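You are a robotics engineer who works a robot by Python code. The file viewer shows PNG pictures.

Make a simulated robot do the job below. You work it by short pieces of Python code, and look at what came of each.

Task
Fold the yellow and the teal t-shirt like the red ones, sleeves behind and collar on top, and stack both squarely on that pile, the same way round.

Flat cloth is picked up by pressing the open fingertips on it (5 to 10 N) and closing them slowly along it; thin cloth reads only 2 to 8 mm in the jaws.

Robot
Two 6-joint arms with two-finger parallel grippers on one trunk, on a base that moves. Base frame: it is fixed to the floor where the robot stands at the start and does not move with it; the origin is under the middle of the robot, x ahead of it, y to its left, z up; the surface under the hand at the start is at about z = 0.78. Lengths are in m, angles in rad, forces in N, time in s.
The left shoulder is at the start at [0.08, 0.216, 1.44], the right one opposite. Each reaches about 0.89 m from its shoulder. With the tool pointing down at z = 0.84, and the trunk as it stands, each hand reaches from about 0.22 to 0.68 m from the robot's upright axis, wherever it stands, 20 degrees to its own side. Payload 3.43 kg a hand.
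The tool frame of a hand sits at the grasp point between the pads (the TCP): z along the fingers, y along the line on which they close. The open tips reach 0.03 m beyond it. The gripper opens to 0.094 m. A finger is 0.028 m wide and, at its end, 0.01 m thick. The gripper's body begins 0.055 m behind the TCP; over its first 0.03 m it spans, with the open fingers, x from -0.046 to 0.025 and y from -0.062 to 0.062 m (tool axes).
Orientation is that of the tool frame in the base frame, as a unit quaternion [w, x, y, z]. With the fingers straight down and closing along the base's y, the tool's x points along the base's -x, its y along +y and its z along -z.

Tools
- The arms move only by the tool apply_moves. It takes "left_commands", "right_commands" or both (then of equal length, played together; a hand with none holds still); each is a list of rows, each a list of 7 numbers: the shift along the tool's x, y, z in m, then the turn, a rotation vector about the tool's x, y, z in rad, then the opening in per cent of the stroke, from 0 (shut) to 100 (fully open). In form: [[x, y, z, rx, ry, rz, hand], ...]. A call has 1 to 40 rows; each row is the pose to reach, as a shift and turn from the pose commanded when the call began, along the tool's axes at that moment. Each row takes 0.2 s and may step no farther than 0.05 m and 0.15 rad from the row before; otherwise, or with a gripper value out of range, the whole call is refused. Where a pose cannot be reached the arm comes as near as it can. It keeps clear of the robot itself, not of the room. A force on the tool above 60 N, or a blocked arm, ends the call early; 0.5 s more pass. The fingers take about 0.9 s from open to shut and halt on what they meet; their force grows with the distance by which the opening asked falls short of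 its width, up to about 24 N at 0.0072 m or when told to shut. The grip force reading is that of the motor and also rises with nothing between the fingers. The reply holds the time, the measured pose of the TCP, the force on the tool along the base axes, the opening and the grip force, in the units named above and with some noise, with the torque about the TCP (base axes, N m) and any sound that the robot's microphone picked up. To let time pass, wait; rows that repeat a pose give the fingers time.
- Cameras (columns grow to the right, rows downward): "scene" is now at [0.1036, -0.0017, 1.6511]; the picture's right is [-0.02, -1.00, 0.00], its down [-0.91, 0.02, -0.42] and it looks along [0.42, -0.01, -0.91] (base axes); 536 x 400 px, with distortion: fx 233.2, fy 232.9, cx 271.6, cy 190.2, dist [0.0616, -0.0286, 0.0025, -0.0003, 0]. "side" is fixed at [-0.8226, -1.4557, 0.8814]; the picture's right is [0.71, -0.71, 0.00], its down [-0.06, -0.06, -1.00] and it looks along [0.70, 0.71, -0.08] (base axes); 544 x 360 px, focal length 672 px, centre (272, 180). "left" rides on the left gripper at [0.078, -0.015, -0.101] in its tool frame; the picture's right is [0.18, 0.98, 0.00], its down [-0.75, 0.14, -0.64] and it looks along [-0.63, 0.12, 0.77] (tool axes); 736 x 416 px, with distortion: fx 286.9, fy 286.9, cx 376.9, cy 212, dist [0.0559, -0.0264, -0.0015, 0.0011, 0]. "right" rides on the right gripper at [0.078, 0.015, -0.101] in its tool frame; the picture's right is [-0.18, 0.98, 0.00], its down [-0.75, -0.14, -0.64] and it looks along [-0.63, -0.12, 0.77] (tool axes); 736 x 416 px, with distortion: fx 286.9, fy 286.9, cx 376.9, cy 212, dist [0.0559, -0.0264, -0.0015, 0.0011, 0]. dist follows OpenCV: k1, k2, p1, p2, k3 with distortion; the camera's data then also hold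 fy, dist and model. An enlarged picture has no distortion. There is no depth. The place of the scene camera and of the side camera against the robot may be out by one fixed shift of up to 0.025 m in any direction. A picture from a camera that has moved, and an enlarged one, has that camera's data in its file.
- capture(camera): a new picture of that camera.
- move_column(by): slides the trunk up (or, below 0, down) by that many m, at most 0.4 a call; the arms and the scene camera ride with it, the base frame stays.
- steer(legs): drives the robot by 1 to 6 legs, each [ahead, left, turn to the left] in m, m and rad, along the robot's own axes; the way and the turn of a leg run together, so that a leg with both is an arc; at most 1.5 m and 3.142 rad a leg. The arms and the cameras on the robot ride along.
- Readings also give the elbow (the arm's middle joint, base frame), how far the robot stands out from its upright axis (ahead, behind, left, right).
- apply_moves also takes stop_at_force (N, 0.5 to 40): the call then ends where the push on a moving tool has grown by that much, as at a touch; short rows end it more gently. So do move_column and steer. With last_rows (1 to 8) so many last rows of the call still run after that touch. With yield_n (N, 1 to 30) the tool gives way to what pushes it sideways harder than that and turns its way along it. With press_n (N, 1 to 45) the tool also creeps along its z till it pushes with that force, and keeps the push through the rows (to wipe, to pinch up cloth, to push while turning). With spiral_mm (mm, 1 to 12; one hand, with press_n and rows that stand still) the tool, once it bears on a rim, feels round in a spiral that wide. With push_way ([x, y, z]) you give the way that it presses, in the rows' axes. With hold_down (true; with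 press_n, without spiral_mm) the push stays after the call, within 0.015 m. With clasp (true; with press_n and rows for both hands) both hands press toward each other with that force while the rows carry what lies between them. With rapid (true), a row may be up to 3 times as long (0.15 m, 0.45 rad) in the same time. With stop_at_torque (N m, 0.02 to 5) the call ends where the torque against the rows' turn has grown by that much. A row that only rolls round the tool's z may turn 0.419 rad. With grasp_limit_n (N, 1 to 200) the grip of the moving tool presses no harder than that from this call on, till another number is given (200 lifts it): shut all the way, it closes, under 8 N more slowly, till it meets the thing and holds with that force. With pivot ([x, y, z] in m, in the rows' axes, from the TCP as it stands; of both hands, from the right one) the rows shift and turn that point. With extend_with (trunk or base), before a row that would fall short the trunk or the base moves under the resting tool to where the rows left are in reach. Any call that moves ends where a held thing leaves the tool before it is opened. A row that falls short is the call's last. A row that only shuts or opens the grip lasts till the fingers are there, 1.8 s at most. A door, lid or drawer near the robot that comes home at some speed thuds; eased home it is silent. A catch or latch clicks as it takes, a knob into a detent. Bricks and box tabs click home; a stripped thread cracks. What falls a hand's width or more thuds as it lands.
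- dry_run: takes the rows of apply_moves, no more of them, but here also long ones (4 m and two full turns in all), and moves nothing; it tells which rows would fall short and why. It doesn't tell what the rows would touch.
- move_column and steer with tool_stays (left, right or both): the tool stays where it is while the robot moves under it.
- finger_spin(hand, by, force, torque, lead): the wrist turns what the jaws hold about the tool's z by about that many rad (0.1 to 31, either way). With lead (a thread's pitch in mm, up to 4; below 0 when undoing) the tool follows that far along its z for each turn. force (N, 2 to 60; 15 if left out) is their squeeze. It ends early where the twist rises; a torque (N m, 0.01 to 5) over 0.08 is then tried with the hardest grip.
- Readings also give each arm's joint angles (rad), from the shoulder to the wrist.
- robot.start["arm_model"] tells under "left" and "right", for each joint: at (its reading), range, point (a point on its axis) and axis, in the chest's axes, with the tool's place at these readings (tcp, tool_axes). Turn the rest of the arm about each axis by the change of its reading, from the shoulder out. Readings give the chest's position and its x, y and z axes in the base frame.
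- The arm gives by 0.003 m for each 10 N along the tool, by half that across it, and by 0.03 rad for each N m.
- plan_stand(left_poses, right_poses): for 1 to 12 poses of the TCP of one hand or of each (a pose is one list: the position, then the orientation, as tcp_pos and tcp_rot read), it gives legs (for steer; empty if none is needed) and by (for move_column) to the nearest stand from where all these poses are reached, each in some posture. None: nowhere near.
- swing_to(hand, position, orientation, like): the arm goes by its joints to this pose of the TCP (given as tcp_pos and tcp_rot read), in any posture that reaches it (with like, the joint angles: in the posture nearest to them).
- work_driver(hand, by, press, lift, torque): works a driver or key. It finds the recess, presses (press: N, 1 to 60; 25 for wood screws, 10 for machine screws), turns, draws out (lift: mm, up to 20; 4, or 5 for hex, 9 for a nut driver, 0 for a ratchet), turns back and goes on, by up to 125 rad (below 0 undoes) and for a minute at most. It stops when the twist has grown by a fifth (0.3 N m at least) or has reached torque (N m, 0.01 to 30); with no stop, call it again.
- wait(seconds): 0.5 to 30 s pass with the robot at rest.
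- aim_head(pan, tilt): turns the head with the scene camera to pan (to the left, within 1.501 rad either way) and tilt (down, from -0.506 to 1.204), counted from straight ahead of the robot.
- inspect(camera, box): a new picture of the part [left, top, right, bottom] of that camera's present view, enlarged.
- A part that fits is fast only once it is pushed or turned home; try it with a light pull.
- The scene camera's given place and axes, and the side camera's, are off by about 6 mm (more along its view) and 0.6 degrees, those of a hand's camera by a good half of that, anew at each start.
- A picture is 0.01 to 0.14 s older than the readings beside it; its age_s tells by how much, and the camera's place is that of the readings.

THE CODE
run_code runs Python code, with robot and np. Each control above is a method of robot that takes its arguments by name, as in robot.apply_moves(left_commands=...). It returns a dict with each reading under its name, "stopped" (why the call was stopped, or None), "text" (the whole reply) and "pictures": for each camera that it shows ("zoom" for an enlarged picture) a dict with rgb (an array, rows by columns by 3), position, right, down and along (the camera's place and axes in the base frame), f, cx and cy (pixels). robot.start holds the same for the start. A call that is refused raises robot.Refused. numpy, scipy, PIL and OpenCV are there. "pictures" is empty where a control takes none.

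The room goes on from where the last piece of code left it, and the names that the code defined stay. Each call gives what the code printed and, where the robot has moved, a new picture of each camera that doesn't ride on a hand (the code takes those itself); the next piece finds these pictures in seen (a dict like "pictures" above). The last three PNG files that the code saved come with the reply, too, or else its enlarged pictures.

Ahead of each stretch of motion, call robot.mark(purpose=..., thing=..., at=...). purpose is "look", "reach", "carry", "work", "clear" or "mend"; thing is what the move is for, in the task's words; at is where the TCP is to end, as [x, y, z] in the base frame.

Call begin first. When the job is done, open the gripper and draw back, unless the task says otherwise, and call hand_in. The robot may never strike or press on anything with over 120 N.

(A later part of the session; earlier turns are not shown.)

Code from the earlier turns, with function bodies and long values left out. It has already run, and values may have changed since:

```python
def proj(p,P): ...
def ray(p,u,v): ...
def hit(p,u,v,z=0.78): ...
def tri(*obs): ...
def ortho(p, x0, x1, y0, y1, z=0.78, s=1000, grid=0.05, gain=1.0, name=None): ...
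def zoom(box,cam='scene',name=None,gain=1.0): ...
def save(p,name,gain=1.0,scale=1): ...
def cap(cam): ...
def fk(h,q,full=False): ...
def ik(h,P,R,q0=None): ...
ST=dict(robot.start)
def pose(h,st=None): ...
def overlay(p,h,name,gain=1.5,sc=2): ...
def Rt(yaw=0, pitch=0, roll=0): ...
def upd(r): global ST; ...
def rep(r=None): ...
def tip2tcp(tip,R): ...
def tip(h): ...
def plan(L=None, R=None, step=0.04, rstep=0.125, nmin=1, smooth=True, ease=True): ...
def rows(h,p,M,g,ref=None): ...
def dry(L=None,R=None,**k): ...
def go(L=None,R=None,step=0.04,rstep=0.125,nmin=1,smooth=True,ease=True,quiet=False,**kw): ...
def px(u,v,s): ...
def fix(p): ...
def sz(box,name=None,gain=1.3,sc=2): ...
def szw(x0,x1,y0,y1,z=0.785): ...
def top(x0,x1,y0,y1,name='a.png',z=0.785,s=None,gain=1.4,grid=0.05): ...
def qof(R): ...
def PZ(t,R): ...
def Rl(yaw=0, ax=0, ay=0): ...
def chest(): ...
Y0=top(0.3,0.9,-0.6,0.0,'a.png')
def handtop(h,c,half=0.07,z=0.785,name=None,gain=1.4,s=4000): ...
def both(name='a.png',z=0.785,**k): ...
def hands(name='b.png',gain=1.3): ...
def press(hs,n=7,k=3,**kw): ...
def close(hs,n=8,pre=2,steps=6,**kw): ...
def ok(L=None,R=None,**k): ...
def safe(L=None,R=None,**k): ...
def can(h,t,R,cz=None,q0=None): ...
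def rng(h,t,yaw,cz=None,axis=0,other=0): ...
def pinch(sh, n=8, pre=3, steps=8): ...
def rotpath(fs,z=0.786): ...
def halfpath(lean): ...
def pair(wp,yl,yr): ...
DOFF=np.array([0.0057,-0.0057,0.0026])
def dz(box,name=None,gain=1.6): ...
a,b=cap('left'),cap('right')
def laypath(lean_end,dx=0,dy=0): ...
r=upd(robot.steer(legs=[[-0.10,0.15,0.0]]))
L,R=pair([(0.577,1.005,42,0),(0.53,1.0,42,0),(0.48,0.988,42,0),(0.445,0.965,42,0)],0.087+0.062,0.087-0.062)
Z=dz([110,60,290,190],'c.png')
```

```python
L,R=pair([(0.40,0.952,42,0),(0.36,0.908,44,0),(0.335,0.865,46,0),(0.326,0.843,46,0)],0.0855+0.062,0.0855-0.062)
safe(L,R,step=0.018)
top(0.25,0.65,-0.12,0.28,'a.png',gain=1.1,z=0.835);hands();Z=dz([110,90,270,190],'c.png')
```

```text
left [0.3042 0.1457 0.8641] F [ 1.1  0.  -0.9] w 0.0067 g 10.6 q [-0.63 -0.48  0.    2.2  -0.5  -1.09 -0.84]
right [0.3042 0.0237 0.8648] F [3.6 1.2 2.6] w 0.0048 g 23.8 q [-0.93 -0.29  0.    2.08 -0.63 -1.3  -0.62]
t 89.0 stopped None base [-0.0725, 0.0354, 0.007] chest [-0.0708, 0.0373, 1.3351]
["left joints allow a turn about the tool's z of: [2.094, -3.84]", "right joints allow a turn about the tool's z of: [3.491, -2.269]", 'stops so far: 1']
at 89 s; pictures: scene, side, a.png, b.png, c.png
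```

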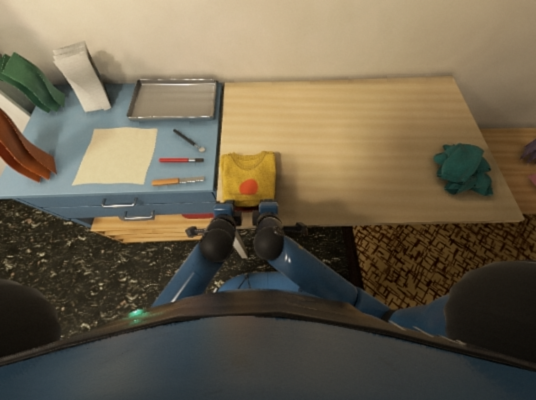

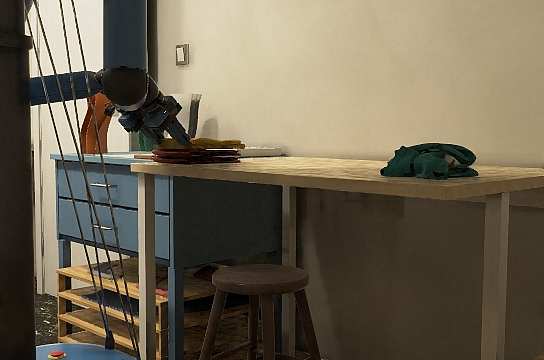

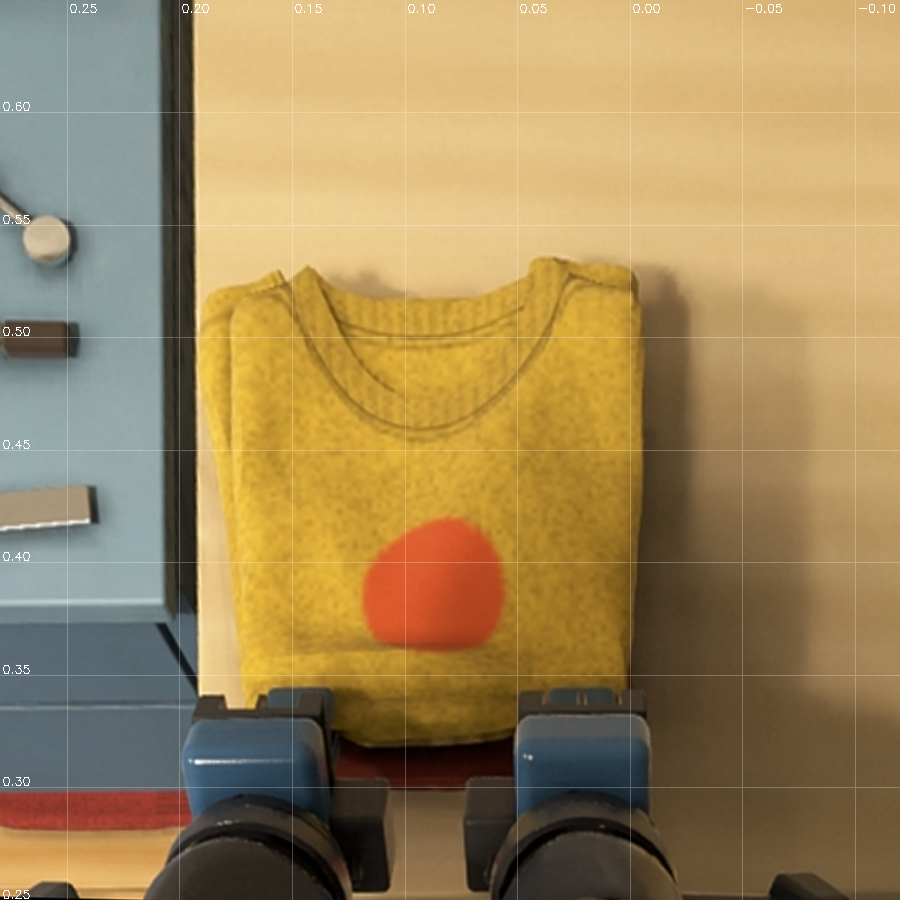

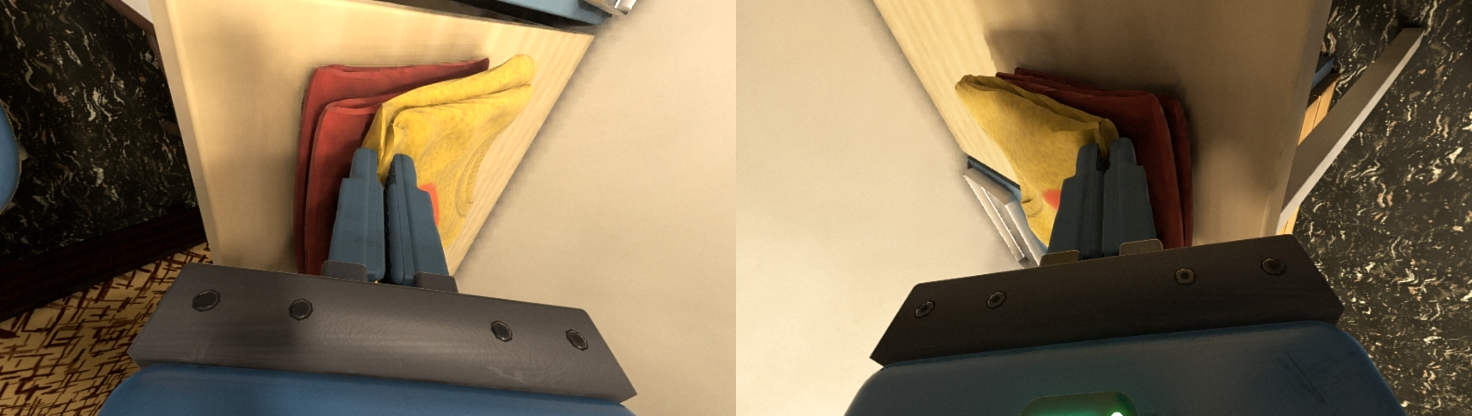

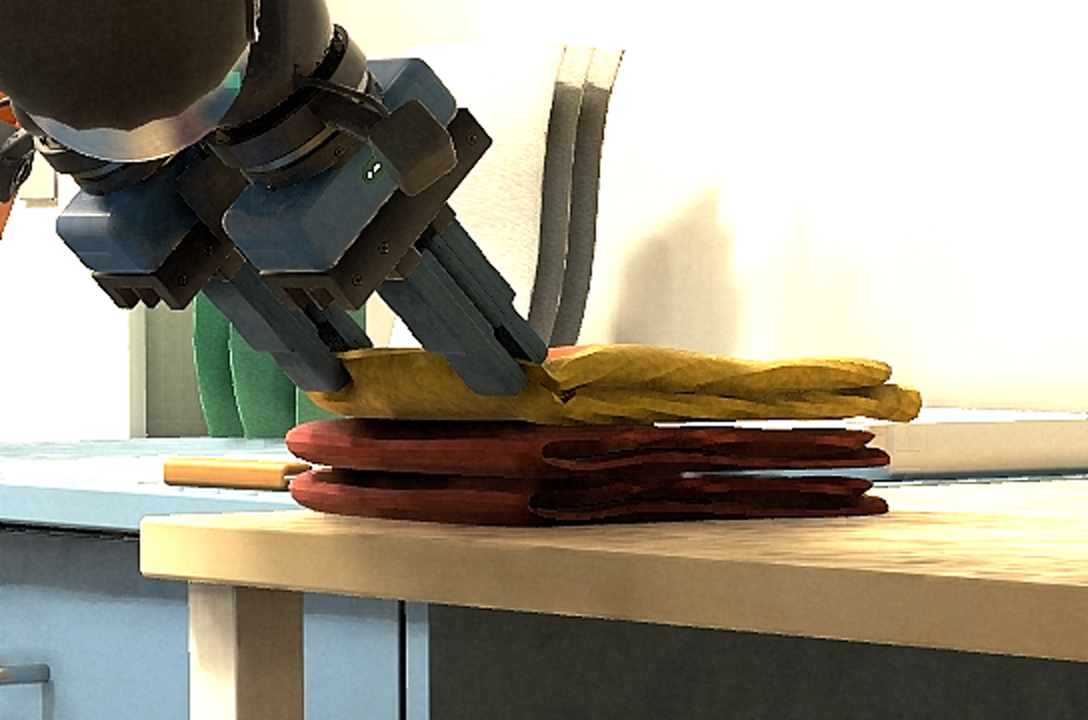

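```python
L,R=pair([(0.318,0.839,47,0)],0.085+0.062,0.085-0.062)
go(L,R,nmin=2,quiet=True)
robot.mark(purpose='clear',thing='yellow t-shirt',at=[0.26,0.148,0.91])
L,R=pair([(0.314,0.842,47,18),(0.295,0.848,45,22),(0.275,0.865,40,24),(0.28,0.90,35,30)],0.085+0.062,0.085-0.062)
safe(L,R,step=0.018)
top(0.25,0.65,-0.12,0.28,'a.png',gain=1.1,z=0.84);hands();Z=dz([130,110,260,190],'c.png')
```

```text
left [0.2626 0.1473 0.9244] F [ 0.6  0.1 -1.5] w 0.029 g 0.0 q [-0.66 -0.47  0.    2.47 -0.36 -1.49 -0.98]
right [0.2617 0.0229 0.9248] F [-0.2 -0.4 -1.2] w 0.0288 g 0.0 q [-0.98 -0.26  0.    2.32 -0.5  -1.67 -0.74]
t 92.3 stopped None base [-0.0725, 0.0354, 0.007] chest [-0.0709, 0.0373, 1.3351]
["left joints allow a turn about the tool's z of: [1.92, -3.84]", "right joints allow a turn about the tool's z of: [3.665, -2.269]", 'stops so far: 1']
at 92 s; pictures: scene, side, a.png, b.png, c.png
```

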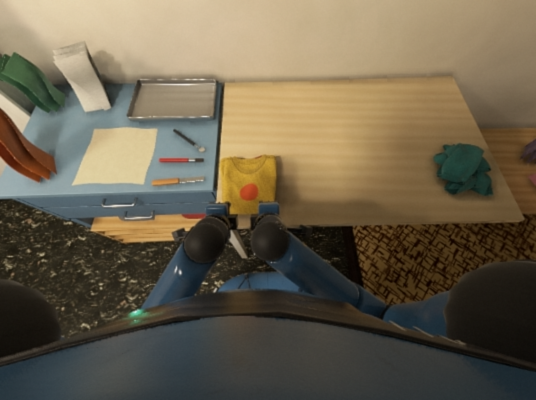

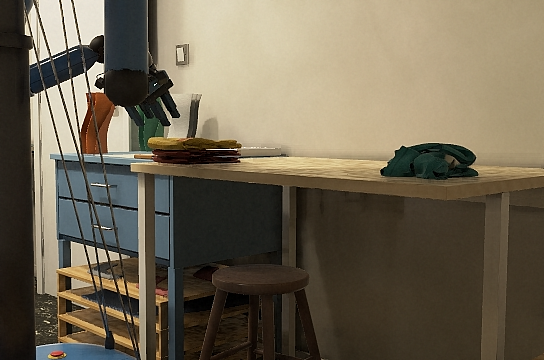

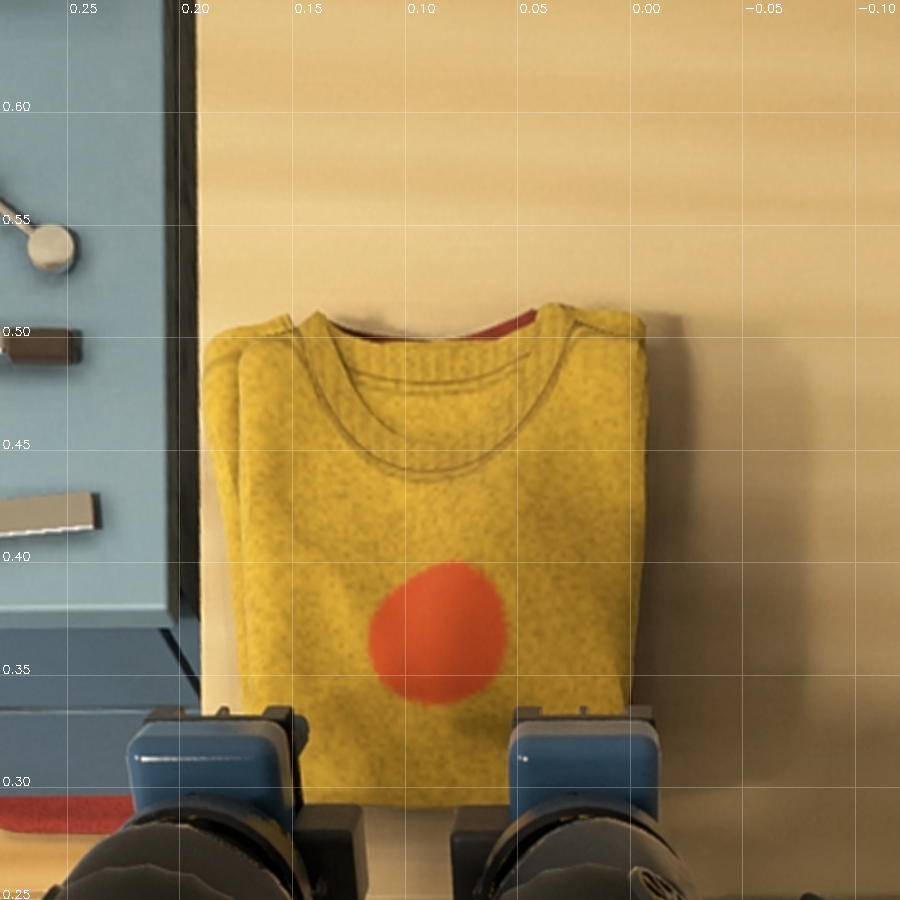

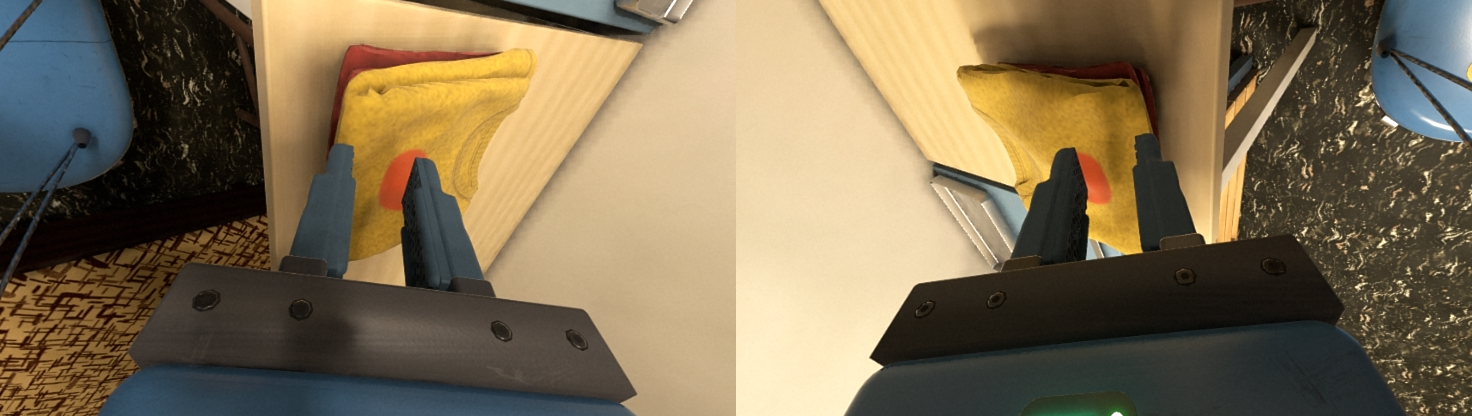

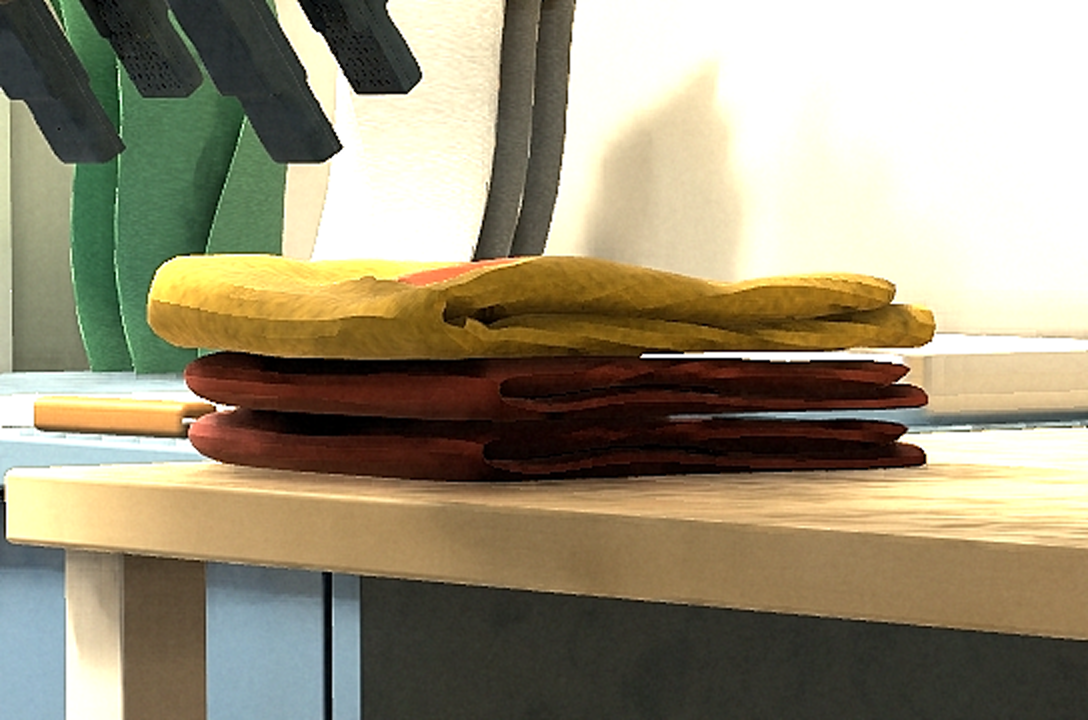

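```python
T1=szw(0.34,0.62,-0.82,-0.56,0.82);save(T1,'a.png',2.2,2)
D1=dz([372,125,486,195],'b.png',2.6)
ortho(Y0,0.3,0.9,-0.9,-0.3,name=None);
```

```text
at 92 s; pictures: a.png, b.png
```

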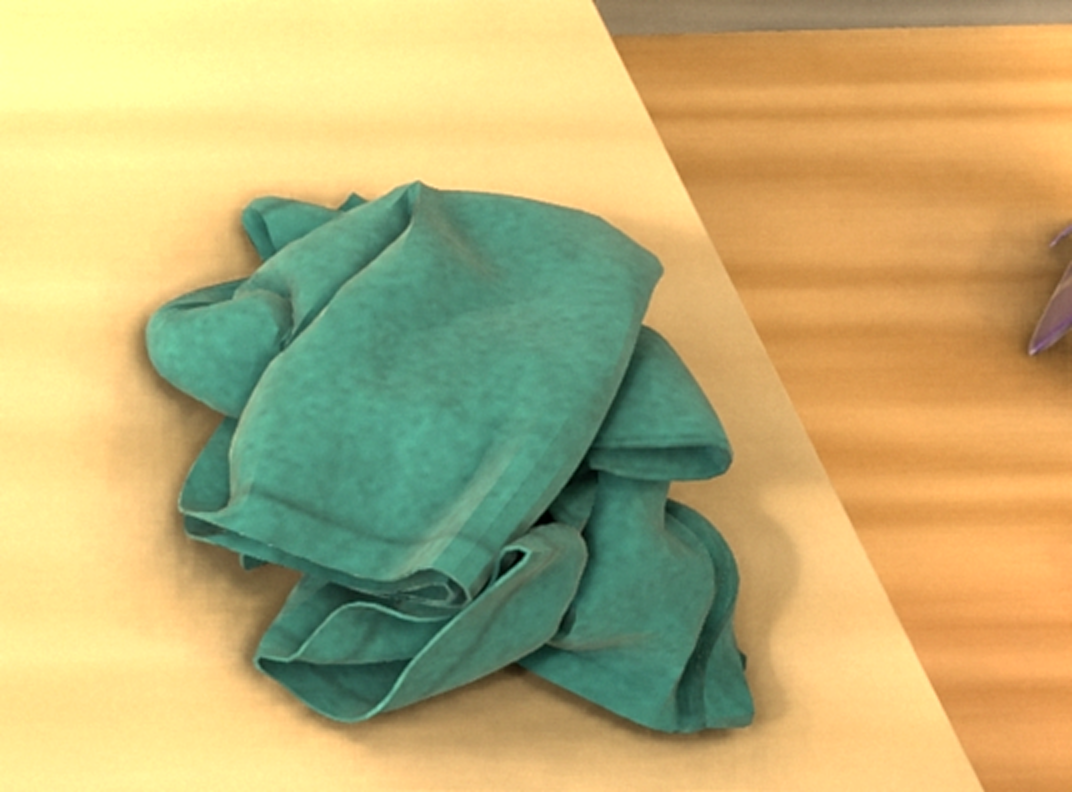

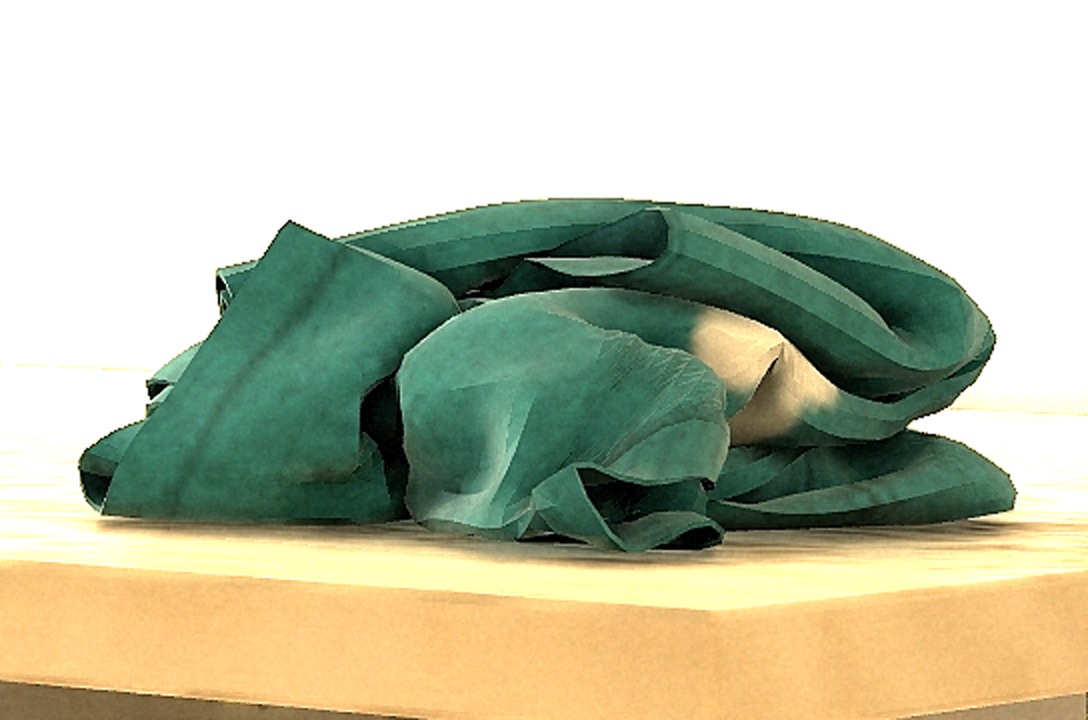

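```python
robot.mark(purpose='reach',thing='teal t-shirt',at=[0.36,-0.12,0.925])
r=upd(robot.steer(legs=[[0.095,-0.143,0.0]]));rep()
T2=szw(0.34,0.62,-0.80,-0.58,0.82);save(T2,'a.png',2.2,2)
```

```text
left [0.3584 0.0022 0.9241] F [ 1.   1.  -0.9] w 0.029 g 0.1 q [-0.66 -0.48  0.    2.47 -0.36 -1.49 -0.98]
right [ 0.3576 -0.1223  0.9243] F [0.5 1.4 1.6] w 0.0288 g 0.0 q [-0.98 -0.26  0.    2.32 -0.5  -1.67 -0.74]
t 94.3 stopped None base [0.0249, -0.103, 0.002] chest [0.025, -0.1076, 1.335]
at 94 s; pictures: scene, side, a.png
```

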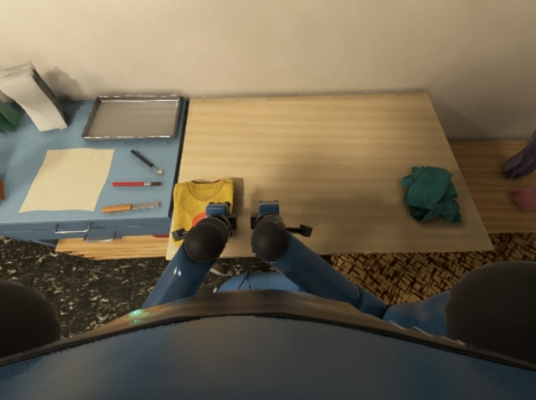

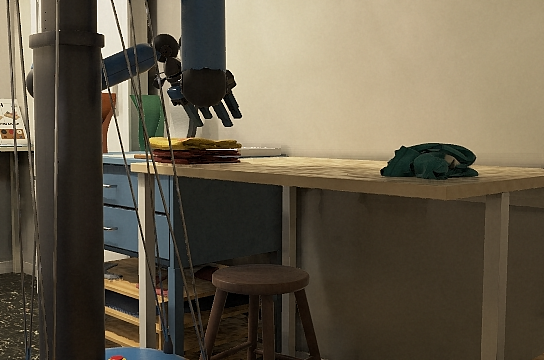

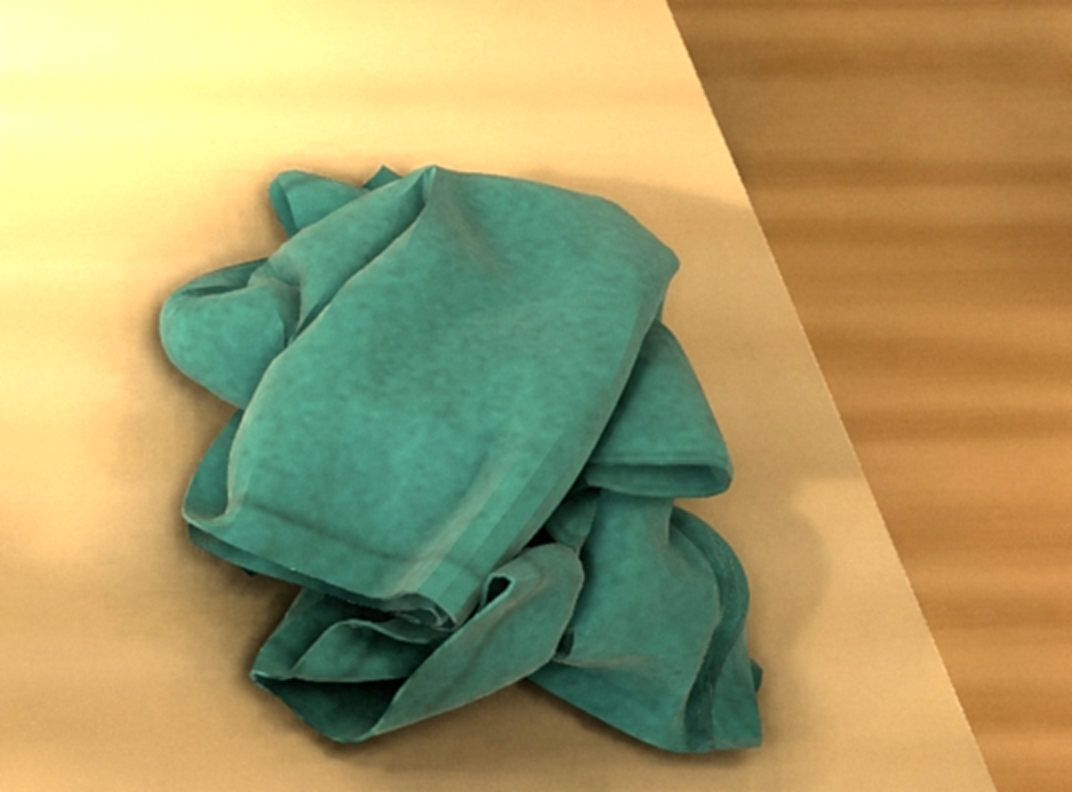

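```python
print(tri((T2,93,257),(T1,91,255),(D1,109,137)))
robot.mark(purpose='reach',thing='teal t-shirt',at=[0.385,-0.565,0.91])
R=[([0.40,-0.35,0.90],Rl(35,22,-12),50),([0.40,-0.575,0.885],Rl(-25,22,-12),60)]
safe(None,R)
RH=cap('right');save(RH,'a.png',2.0,1.5)
```

```text
(array([ 0.4372765 , -0.57636381,  0.82065506]), [array([ 5.5, -7.2]), array([ 15.5, -10.2]), array([-26.2,  22.5])])
left [0.3574 0.0038 0.9242] F [ 1.1  1.3 -1. ] w 0.029 g 0.1 q [-0.66 -0.48  0.    2.47 -0.36 -1.49 -0.98]
right [ 0.3878 -0.5674  0.9131] F [ 0.1 -0.8  0.2] w 0.0557 g 0.0 q [ 0.78 -0.1   0.    2.2   0.12 -1.68 -0.3 ]
t 98.0 stopped None base [0.0248, -0.1027, 0.002] chest [0.0238, -0.1055, 1.335]
["right joints allow a turn about the tool's z of: [3.316, -2.618]", 'stops so far: 1']
at 98 s; pictures: scene, side, a.png
```

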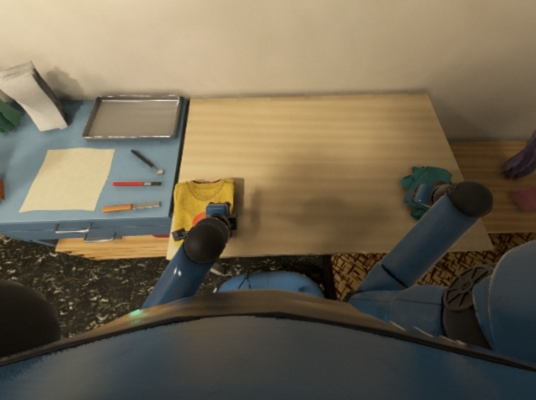

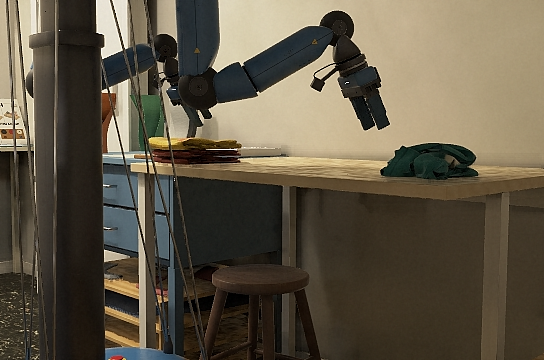

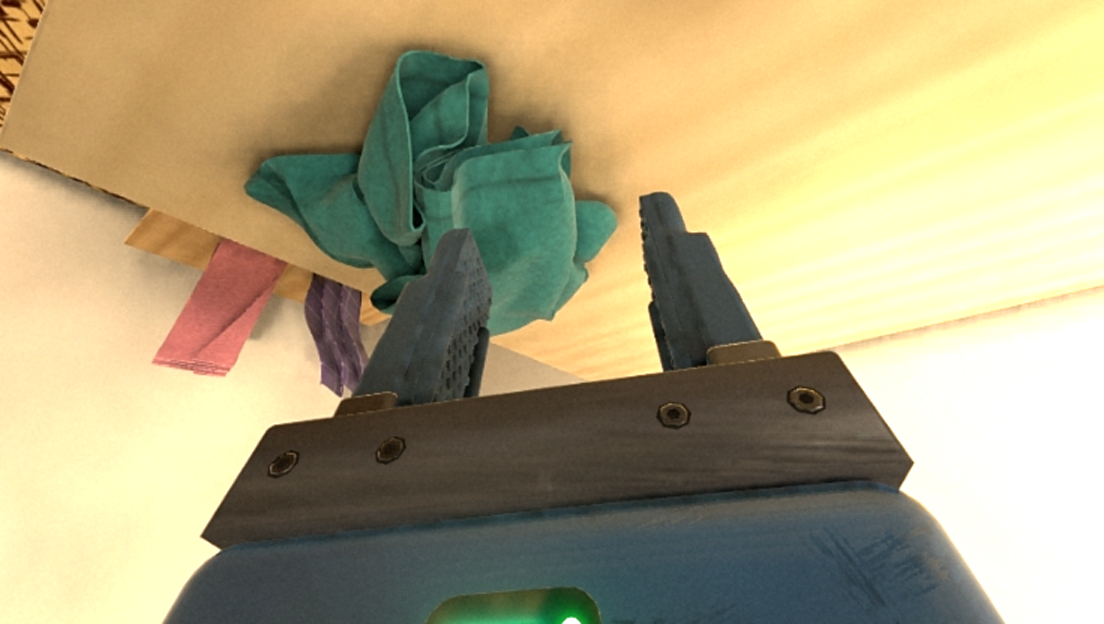

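```python
RZ=zoom([250,40,410,150],'right');save(RZ,'a.png',2.2,1.6)
D2=dz([375,140,435,185],'b.png',3.0)
T3=sz([398,178,438,222],'c.png',2.4)
```

```text
at 98 s; pictures: a.png, b.png, c.png
```

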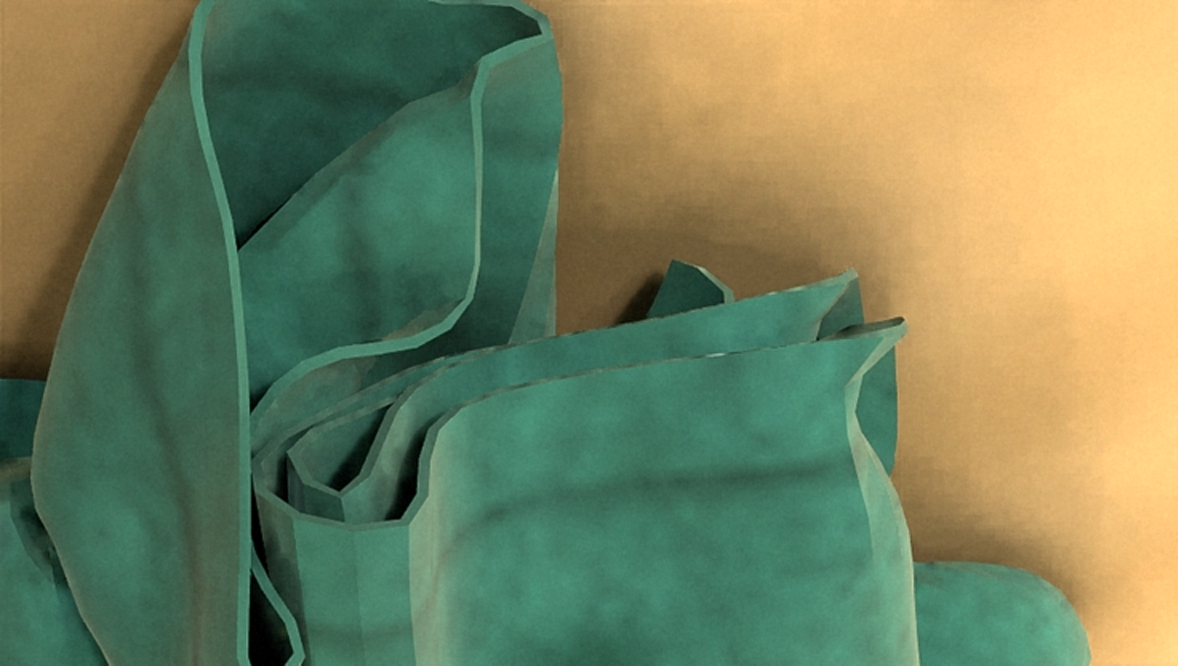

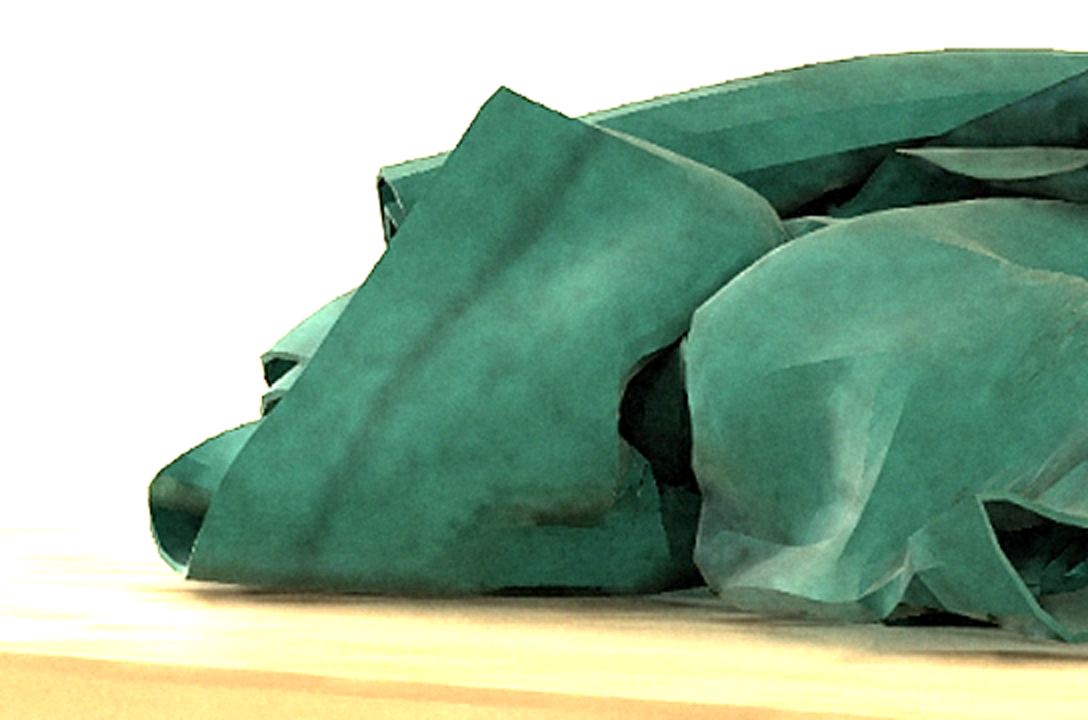

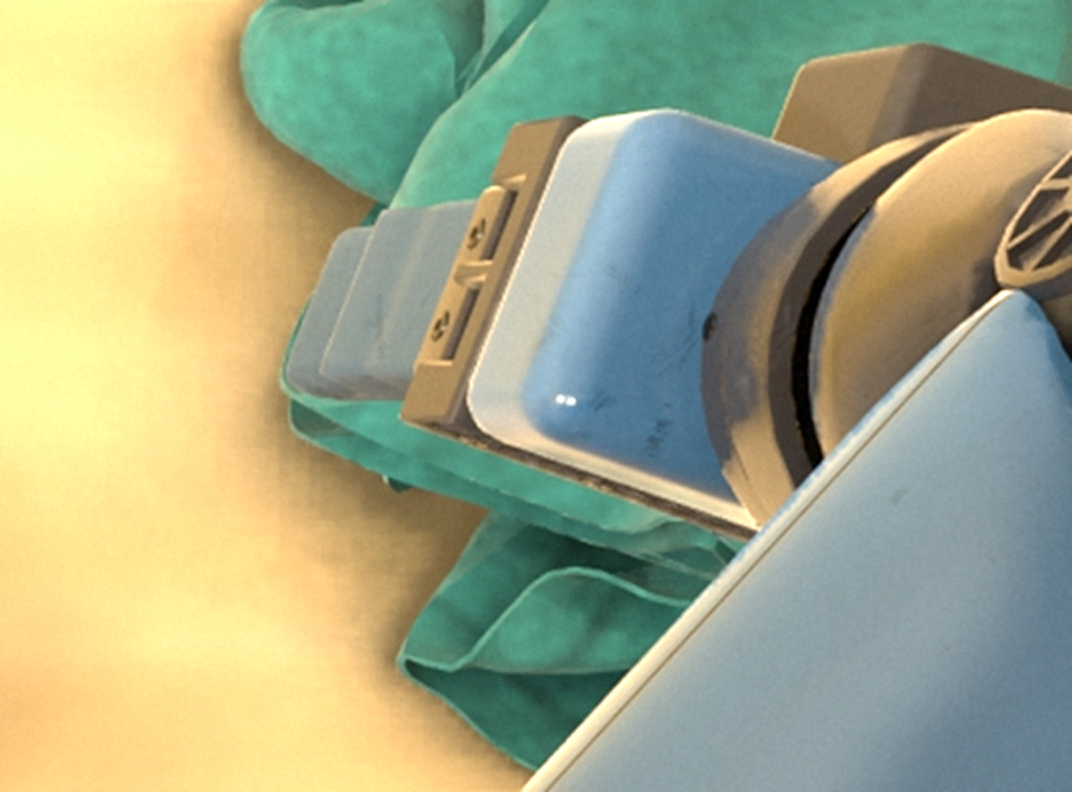

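```python
print('B top',tri((T2,*px(728,468,2)),(T1,*px(728,450,2)),(D1,*px(665,210,2))))
print('B low',tri((T2,*px(722,493,2)),(T1,*px(722,474,2)),(D1,*px(660,260,2))))
print('B inner',tri((T2,*px(590,482,2)),(T1,*px(592,462,2)),(D1,*px(525,260,2))))
print('A',tri((T2,*px(185,514,2)),(RZ,*px(905,322,1.6)),(D2,*px(263,360,2))))
print('sleeve top',tri((T2,*px(505,575,2)),(T1,*px(520,547,2)),(D1,*px(290,222,2))))
print('collar',tri((T2,*px(760,745,2)),(T1,*px(750,725,2)),(D1,*px(628,550,2))))
print('far B',tri((T2,*px(678,262,2)),(T1,*px(660,265,2)),(D1,*px(995,335,2))))
```

```text
B top (array([ 0.42903435, -0.71800878,  0.85256837]), [array([-6.3,  2.7]), array([-1.7,  2.6]), array([ 8.6, -7.9])])
B low (array([ 0.42451679, -0.7209991 ,  0.84295896]), [array([-6.8,  3. ]), array([-3.6,  4. ]), array([ 11.3, -10.6])])
B inner (array([ 0.43049271, -0.68289201,  0.84140515]), [array([-6.5,  2.1]), array([-2.4,  4.3]), array([10.2, -9.2])])
A (array([ 0.43122927, -0.57966015,  0.80567055]), [array([ 2. , 10.5]), array([28.6, 15. ]), array([12. ,  0.4])])
sleeve top (array([ 0.39751768, -0.64202363,  0.84874365]), [array([-5.5,  2.4]), array([-1.6,  2.9]), array([ 8.5, -7. ])])
collar (array([ 0.36092364, -0.7530566 ,  0.78435012]), [array([-5.6,  2.5]), array([-3.9,  3.9]), array([ 11.9, -10.2])])
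far B (array([ 0.5157543 , -0.75154969,  0.82472269]), [array([-5.8,  1.6]), array([-3.6,  4.9]), array([ 10.3, -10.4])])
at 98 s; pictures: none, as the robot has not moved
```

```python
def Rd(az,lean,yaw):
    # fingers lean by `lean` toward azimuth az; yaw counted from that azimuth
    a=np.radians(az);return Rl(az+yaw,lean*np.cos(a),lean*np.sin(a))
RB=Rd(-22,70,90);print(np.round(RB,2))
mouth=np.array([0.427,-0.704,0.841]);up=-RB[:,1] if RB[2,1]<0 else RB[:,1]
pre=mouth+0.015*up-0.03*RB[:,2];print(pre)
robot.mark(purpose='reach',thing='teal t-shirt',at=list(map(float,tip2tcp(pre+0.055*RB[:,2],RB))))
R=[([0.385,-0.64,0.905],Rd(-25,50,50),45),(pre,RB,32)]
if safe(None,R):
    RH=cap('right');save(RH,'a.png',2.0,1.5);D2=dz([372,110,486,190],'b.png',2.6)
```

```text
[[-0.37 -0.32  0.87]
 [-0.93  0.13 -0.35]
 [ 0.   -0.94 -0.34]]
[ 0.4056187  -0.69536139  0.86535599]
left [0.3575 0.0036 0.9242] F [ 1.4  1.1 -1.1] w 0.029 g 0.1 q [-0.66 -0.48  0.    2.47 -0.36 -1.49 -0.98]
right [ 0.3793 -0.6858  0.8764] F [-0.3  3.   0.8] w 0.031 g 0.1 q [ 1.25 -0.13  0.    1.74  1.11 -0.92 -2.82]
t 101.4 stopped None base [0.0248, -0.1027, 0.002] chest [0.0239, -0.1058, 1.3351]
["right joints allow a turn about the tool's z of: [5.76, -0.175]", 'stops so far: 1']
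at 101 s; pictures: scene, side, a.png, b.png
```

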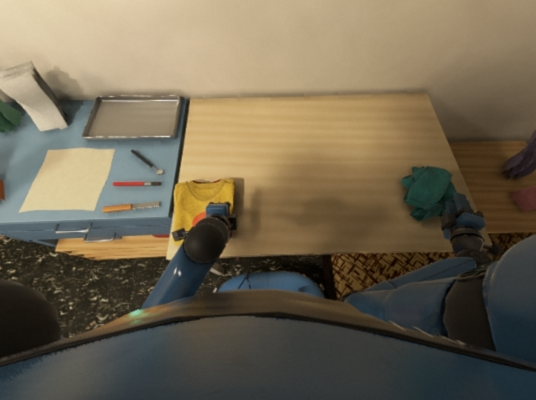

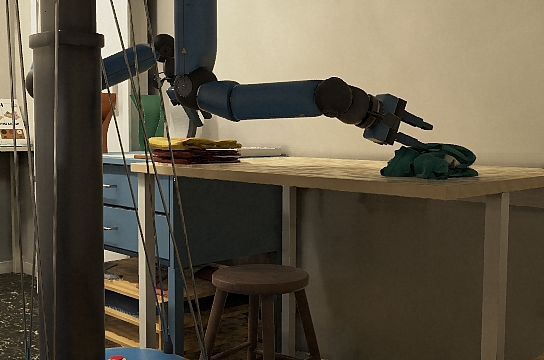

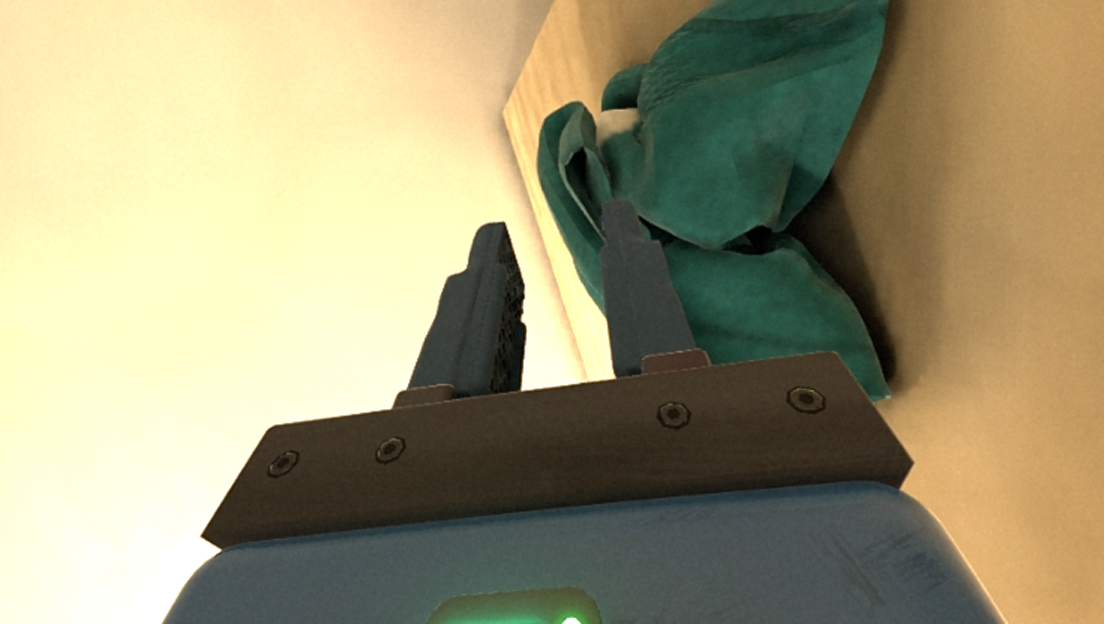

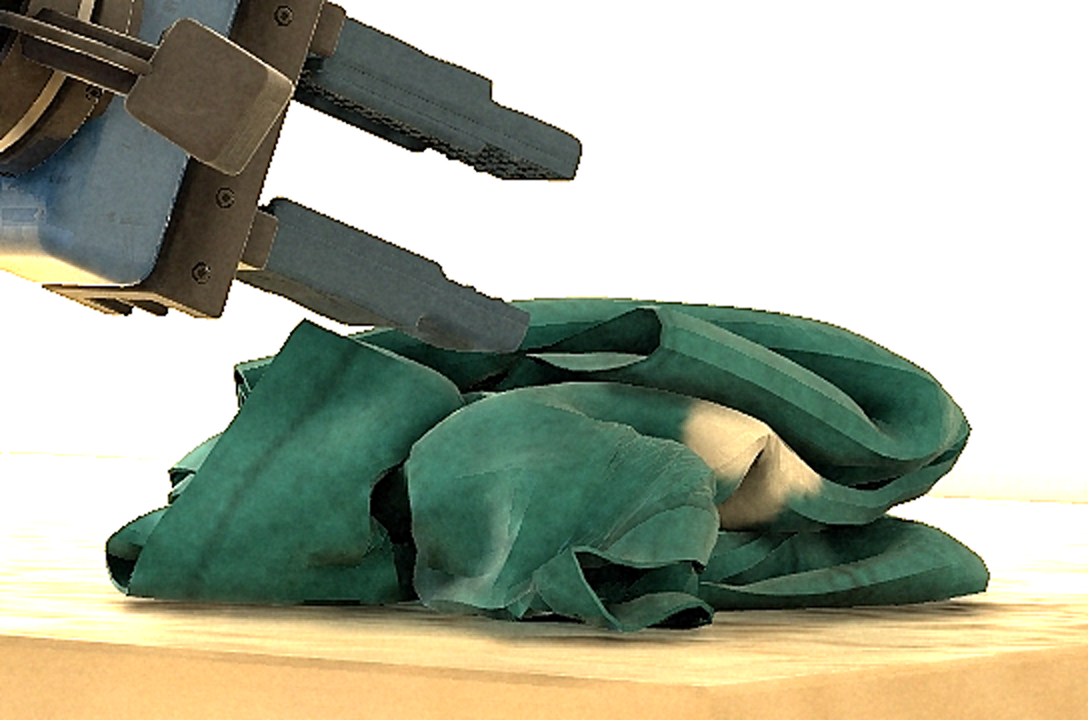

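```python
RZ=zoom([330,55,450,175],'right');save(RZ,'a.png',3.2,1.5)
P,R_=pose('right');t=tip('right')
w=ST['right_gripper_width']/2
for nm,c in[('low inner',[0.014,w,0]),('low outer',[0.014,w+0.01,0]),('up inner',[0.014,-w,0])]:
    print(nm,proj(D2,t+R_@c)*2,proj(RZ,t+R_@c)*1.5)
```

```text
low inner [555.79236268 298.28857463] [614.9635498  425.12395241]
low outer [542.92938627 339.51661082] [723.78579194 406.30394263]
up inner [595.59777595 170.70542697] [289.00522623 481.4960572 ]
at 101 s; pictures: a.png
```

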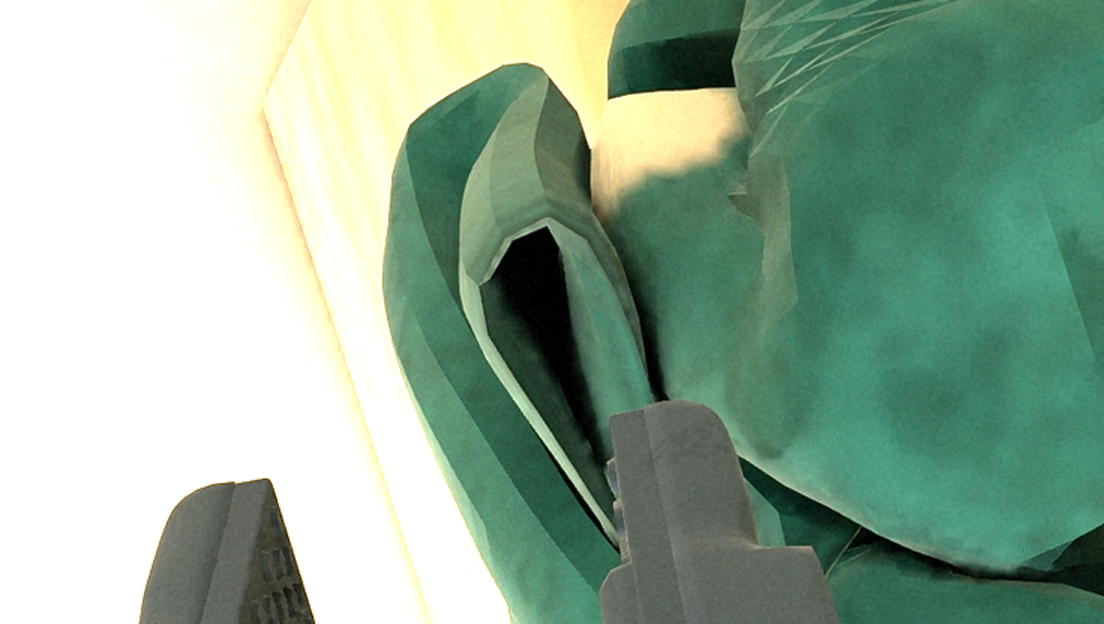

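```python
for nm,a,b in[('low',(548,220),(660,345)),('top',(478,285),(658,309)),('belly',(637,340),(600,372))]:
    X,e=tri((RZ,*px(*a,1.5)),(D2,*px(b[0]+26,b[1]-14,2)),)
    print(nm,np.round(X,4),e,np.round(R_.T@(X-t),4))
X,e=tri((RZ,*px(548,220,1.5)),(T2,*px(722,493,2)));print(np.round(X,4),e,np.round(R_.T@(X-t),4))
X,e=tri((RZ,*px(478,285,1.5)),(T2,*px(728,468,2)));print(np.round(X,4),e,np.round(R_.T@(X-t),4))
```

```text
low [ 0.4195 -0.7272  0.8446] [array([3.2, 0.5]), array([ 0.7, -0.8])] [0.023  0.0122 0.0305]
top [ 0.4246 -0.7234  0.8526] [array([2. , 0.2]), array([ 0.5, -0.4])] [0.0176 0.0036 0.0309]
belly [ 0.4184 -0.7128  0.8385] [array([6.3, 1.3]), array([ 1.5, -1.6])] [0.01   0.0201 0.0265]
[ 0.427  -0.7273  0.8423] [array([3.5, 2.1]), array([ 1.2, -0.5])] [0.0203 0.0121 0.0378]
[ 0.4313 -0.7237  0.8512] [array([-0. ,  0.1]), array([-0., -0.])] [0.0153 0.0028 0.0374]
at 101 s; pictures: none, as the robot has not moved
```

```python
w1=t+R_@np.array([0.009,0.006,0.02]);w2=t+R_@np.array([0.009,0.007,0.036]);w3=t+R_@np.array([0.009,0.006,0.057])
safe(None,[(w1,RB,32),(w2,RB,32),(w3,RB,32)],step=0.012)
RZ=zoom([300,55,450,205],'right');save(RZ,'a.png',3.0,1.5);D2=dz([400,120,486,180],'b.png',2.6)
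```

```text
left [0.3575 0.0037 0.9242] F [ 1.5  1.2 -1.1] w 0.029 g 0.2 q [-0.66 -0.48  0.    2.47 -0.36 -1.49 -0.98]
right [ 0.4238 -0.7129  0.8513] F [0.5 1.5 1.8] w 0.031 g 0.1 q [ 1.15 -0.01  0.    1.54  1.11 -0.81 -2.84]
t 102.9 stopped None base [0.0248, -0.1027, 0.002] chest [0.0239, -0.1056, 1.335]
["right joints allow a turn about the tool's z of: [5.76, -0.175]", 'stops so far: 1']
at 103 s; pictures: scene, side, a.png, b.png
```

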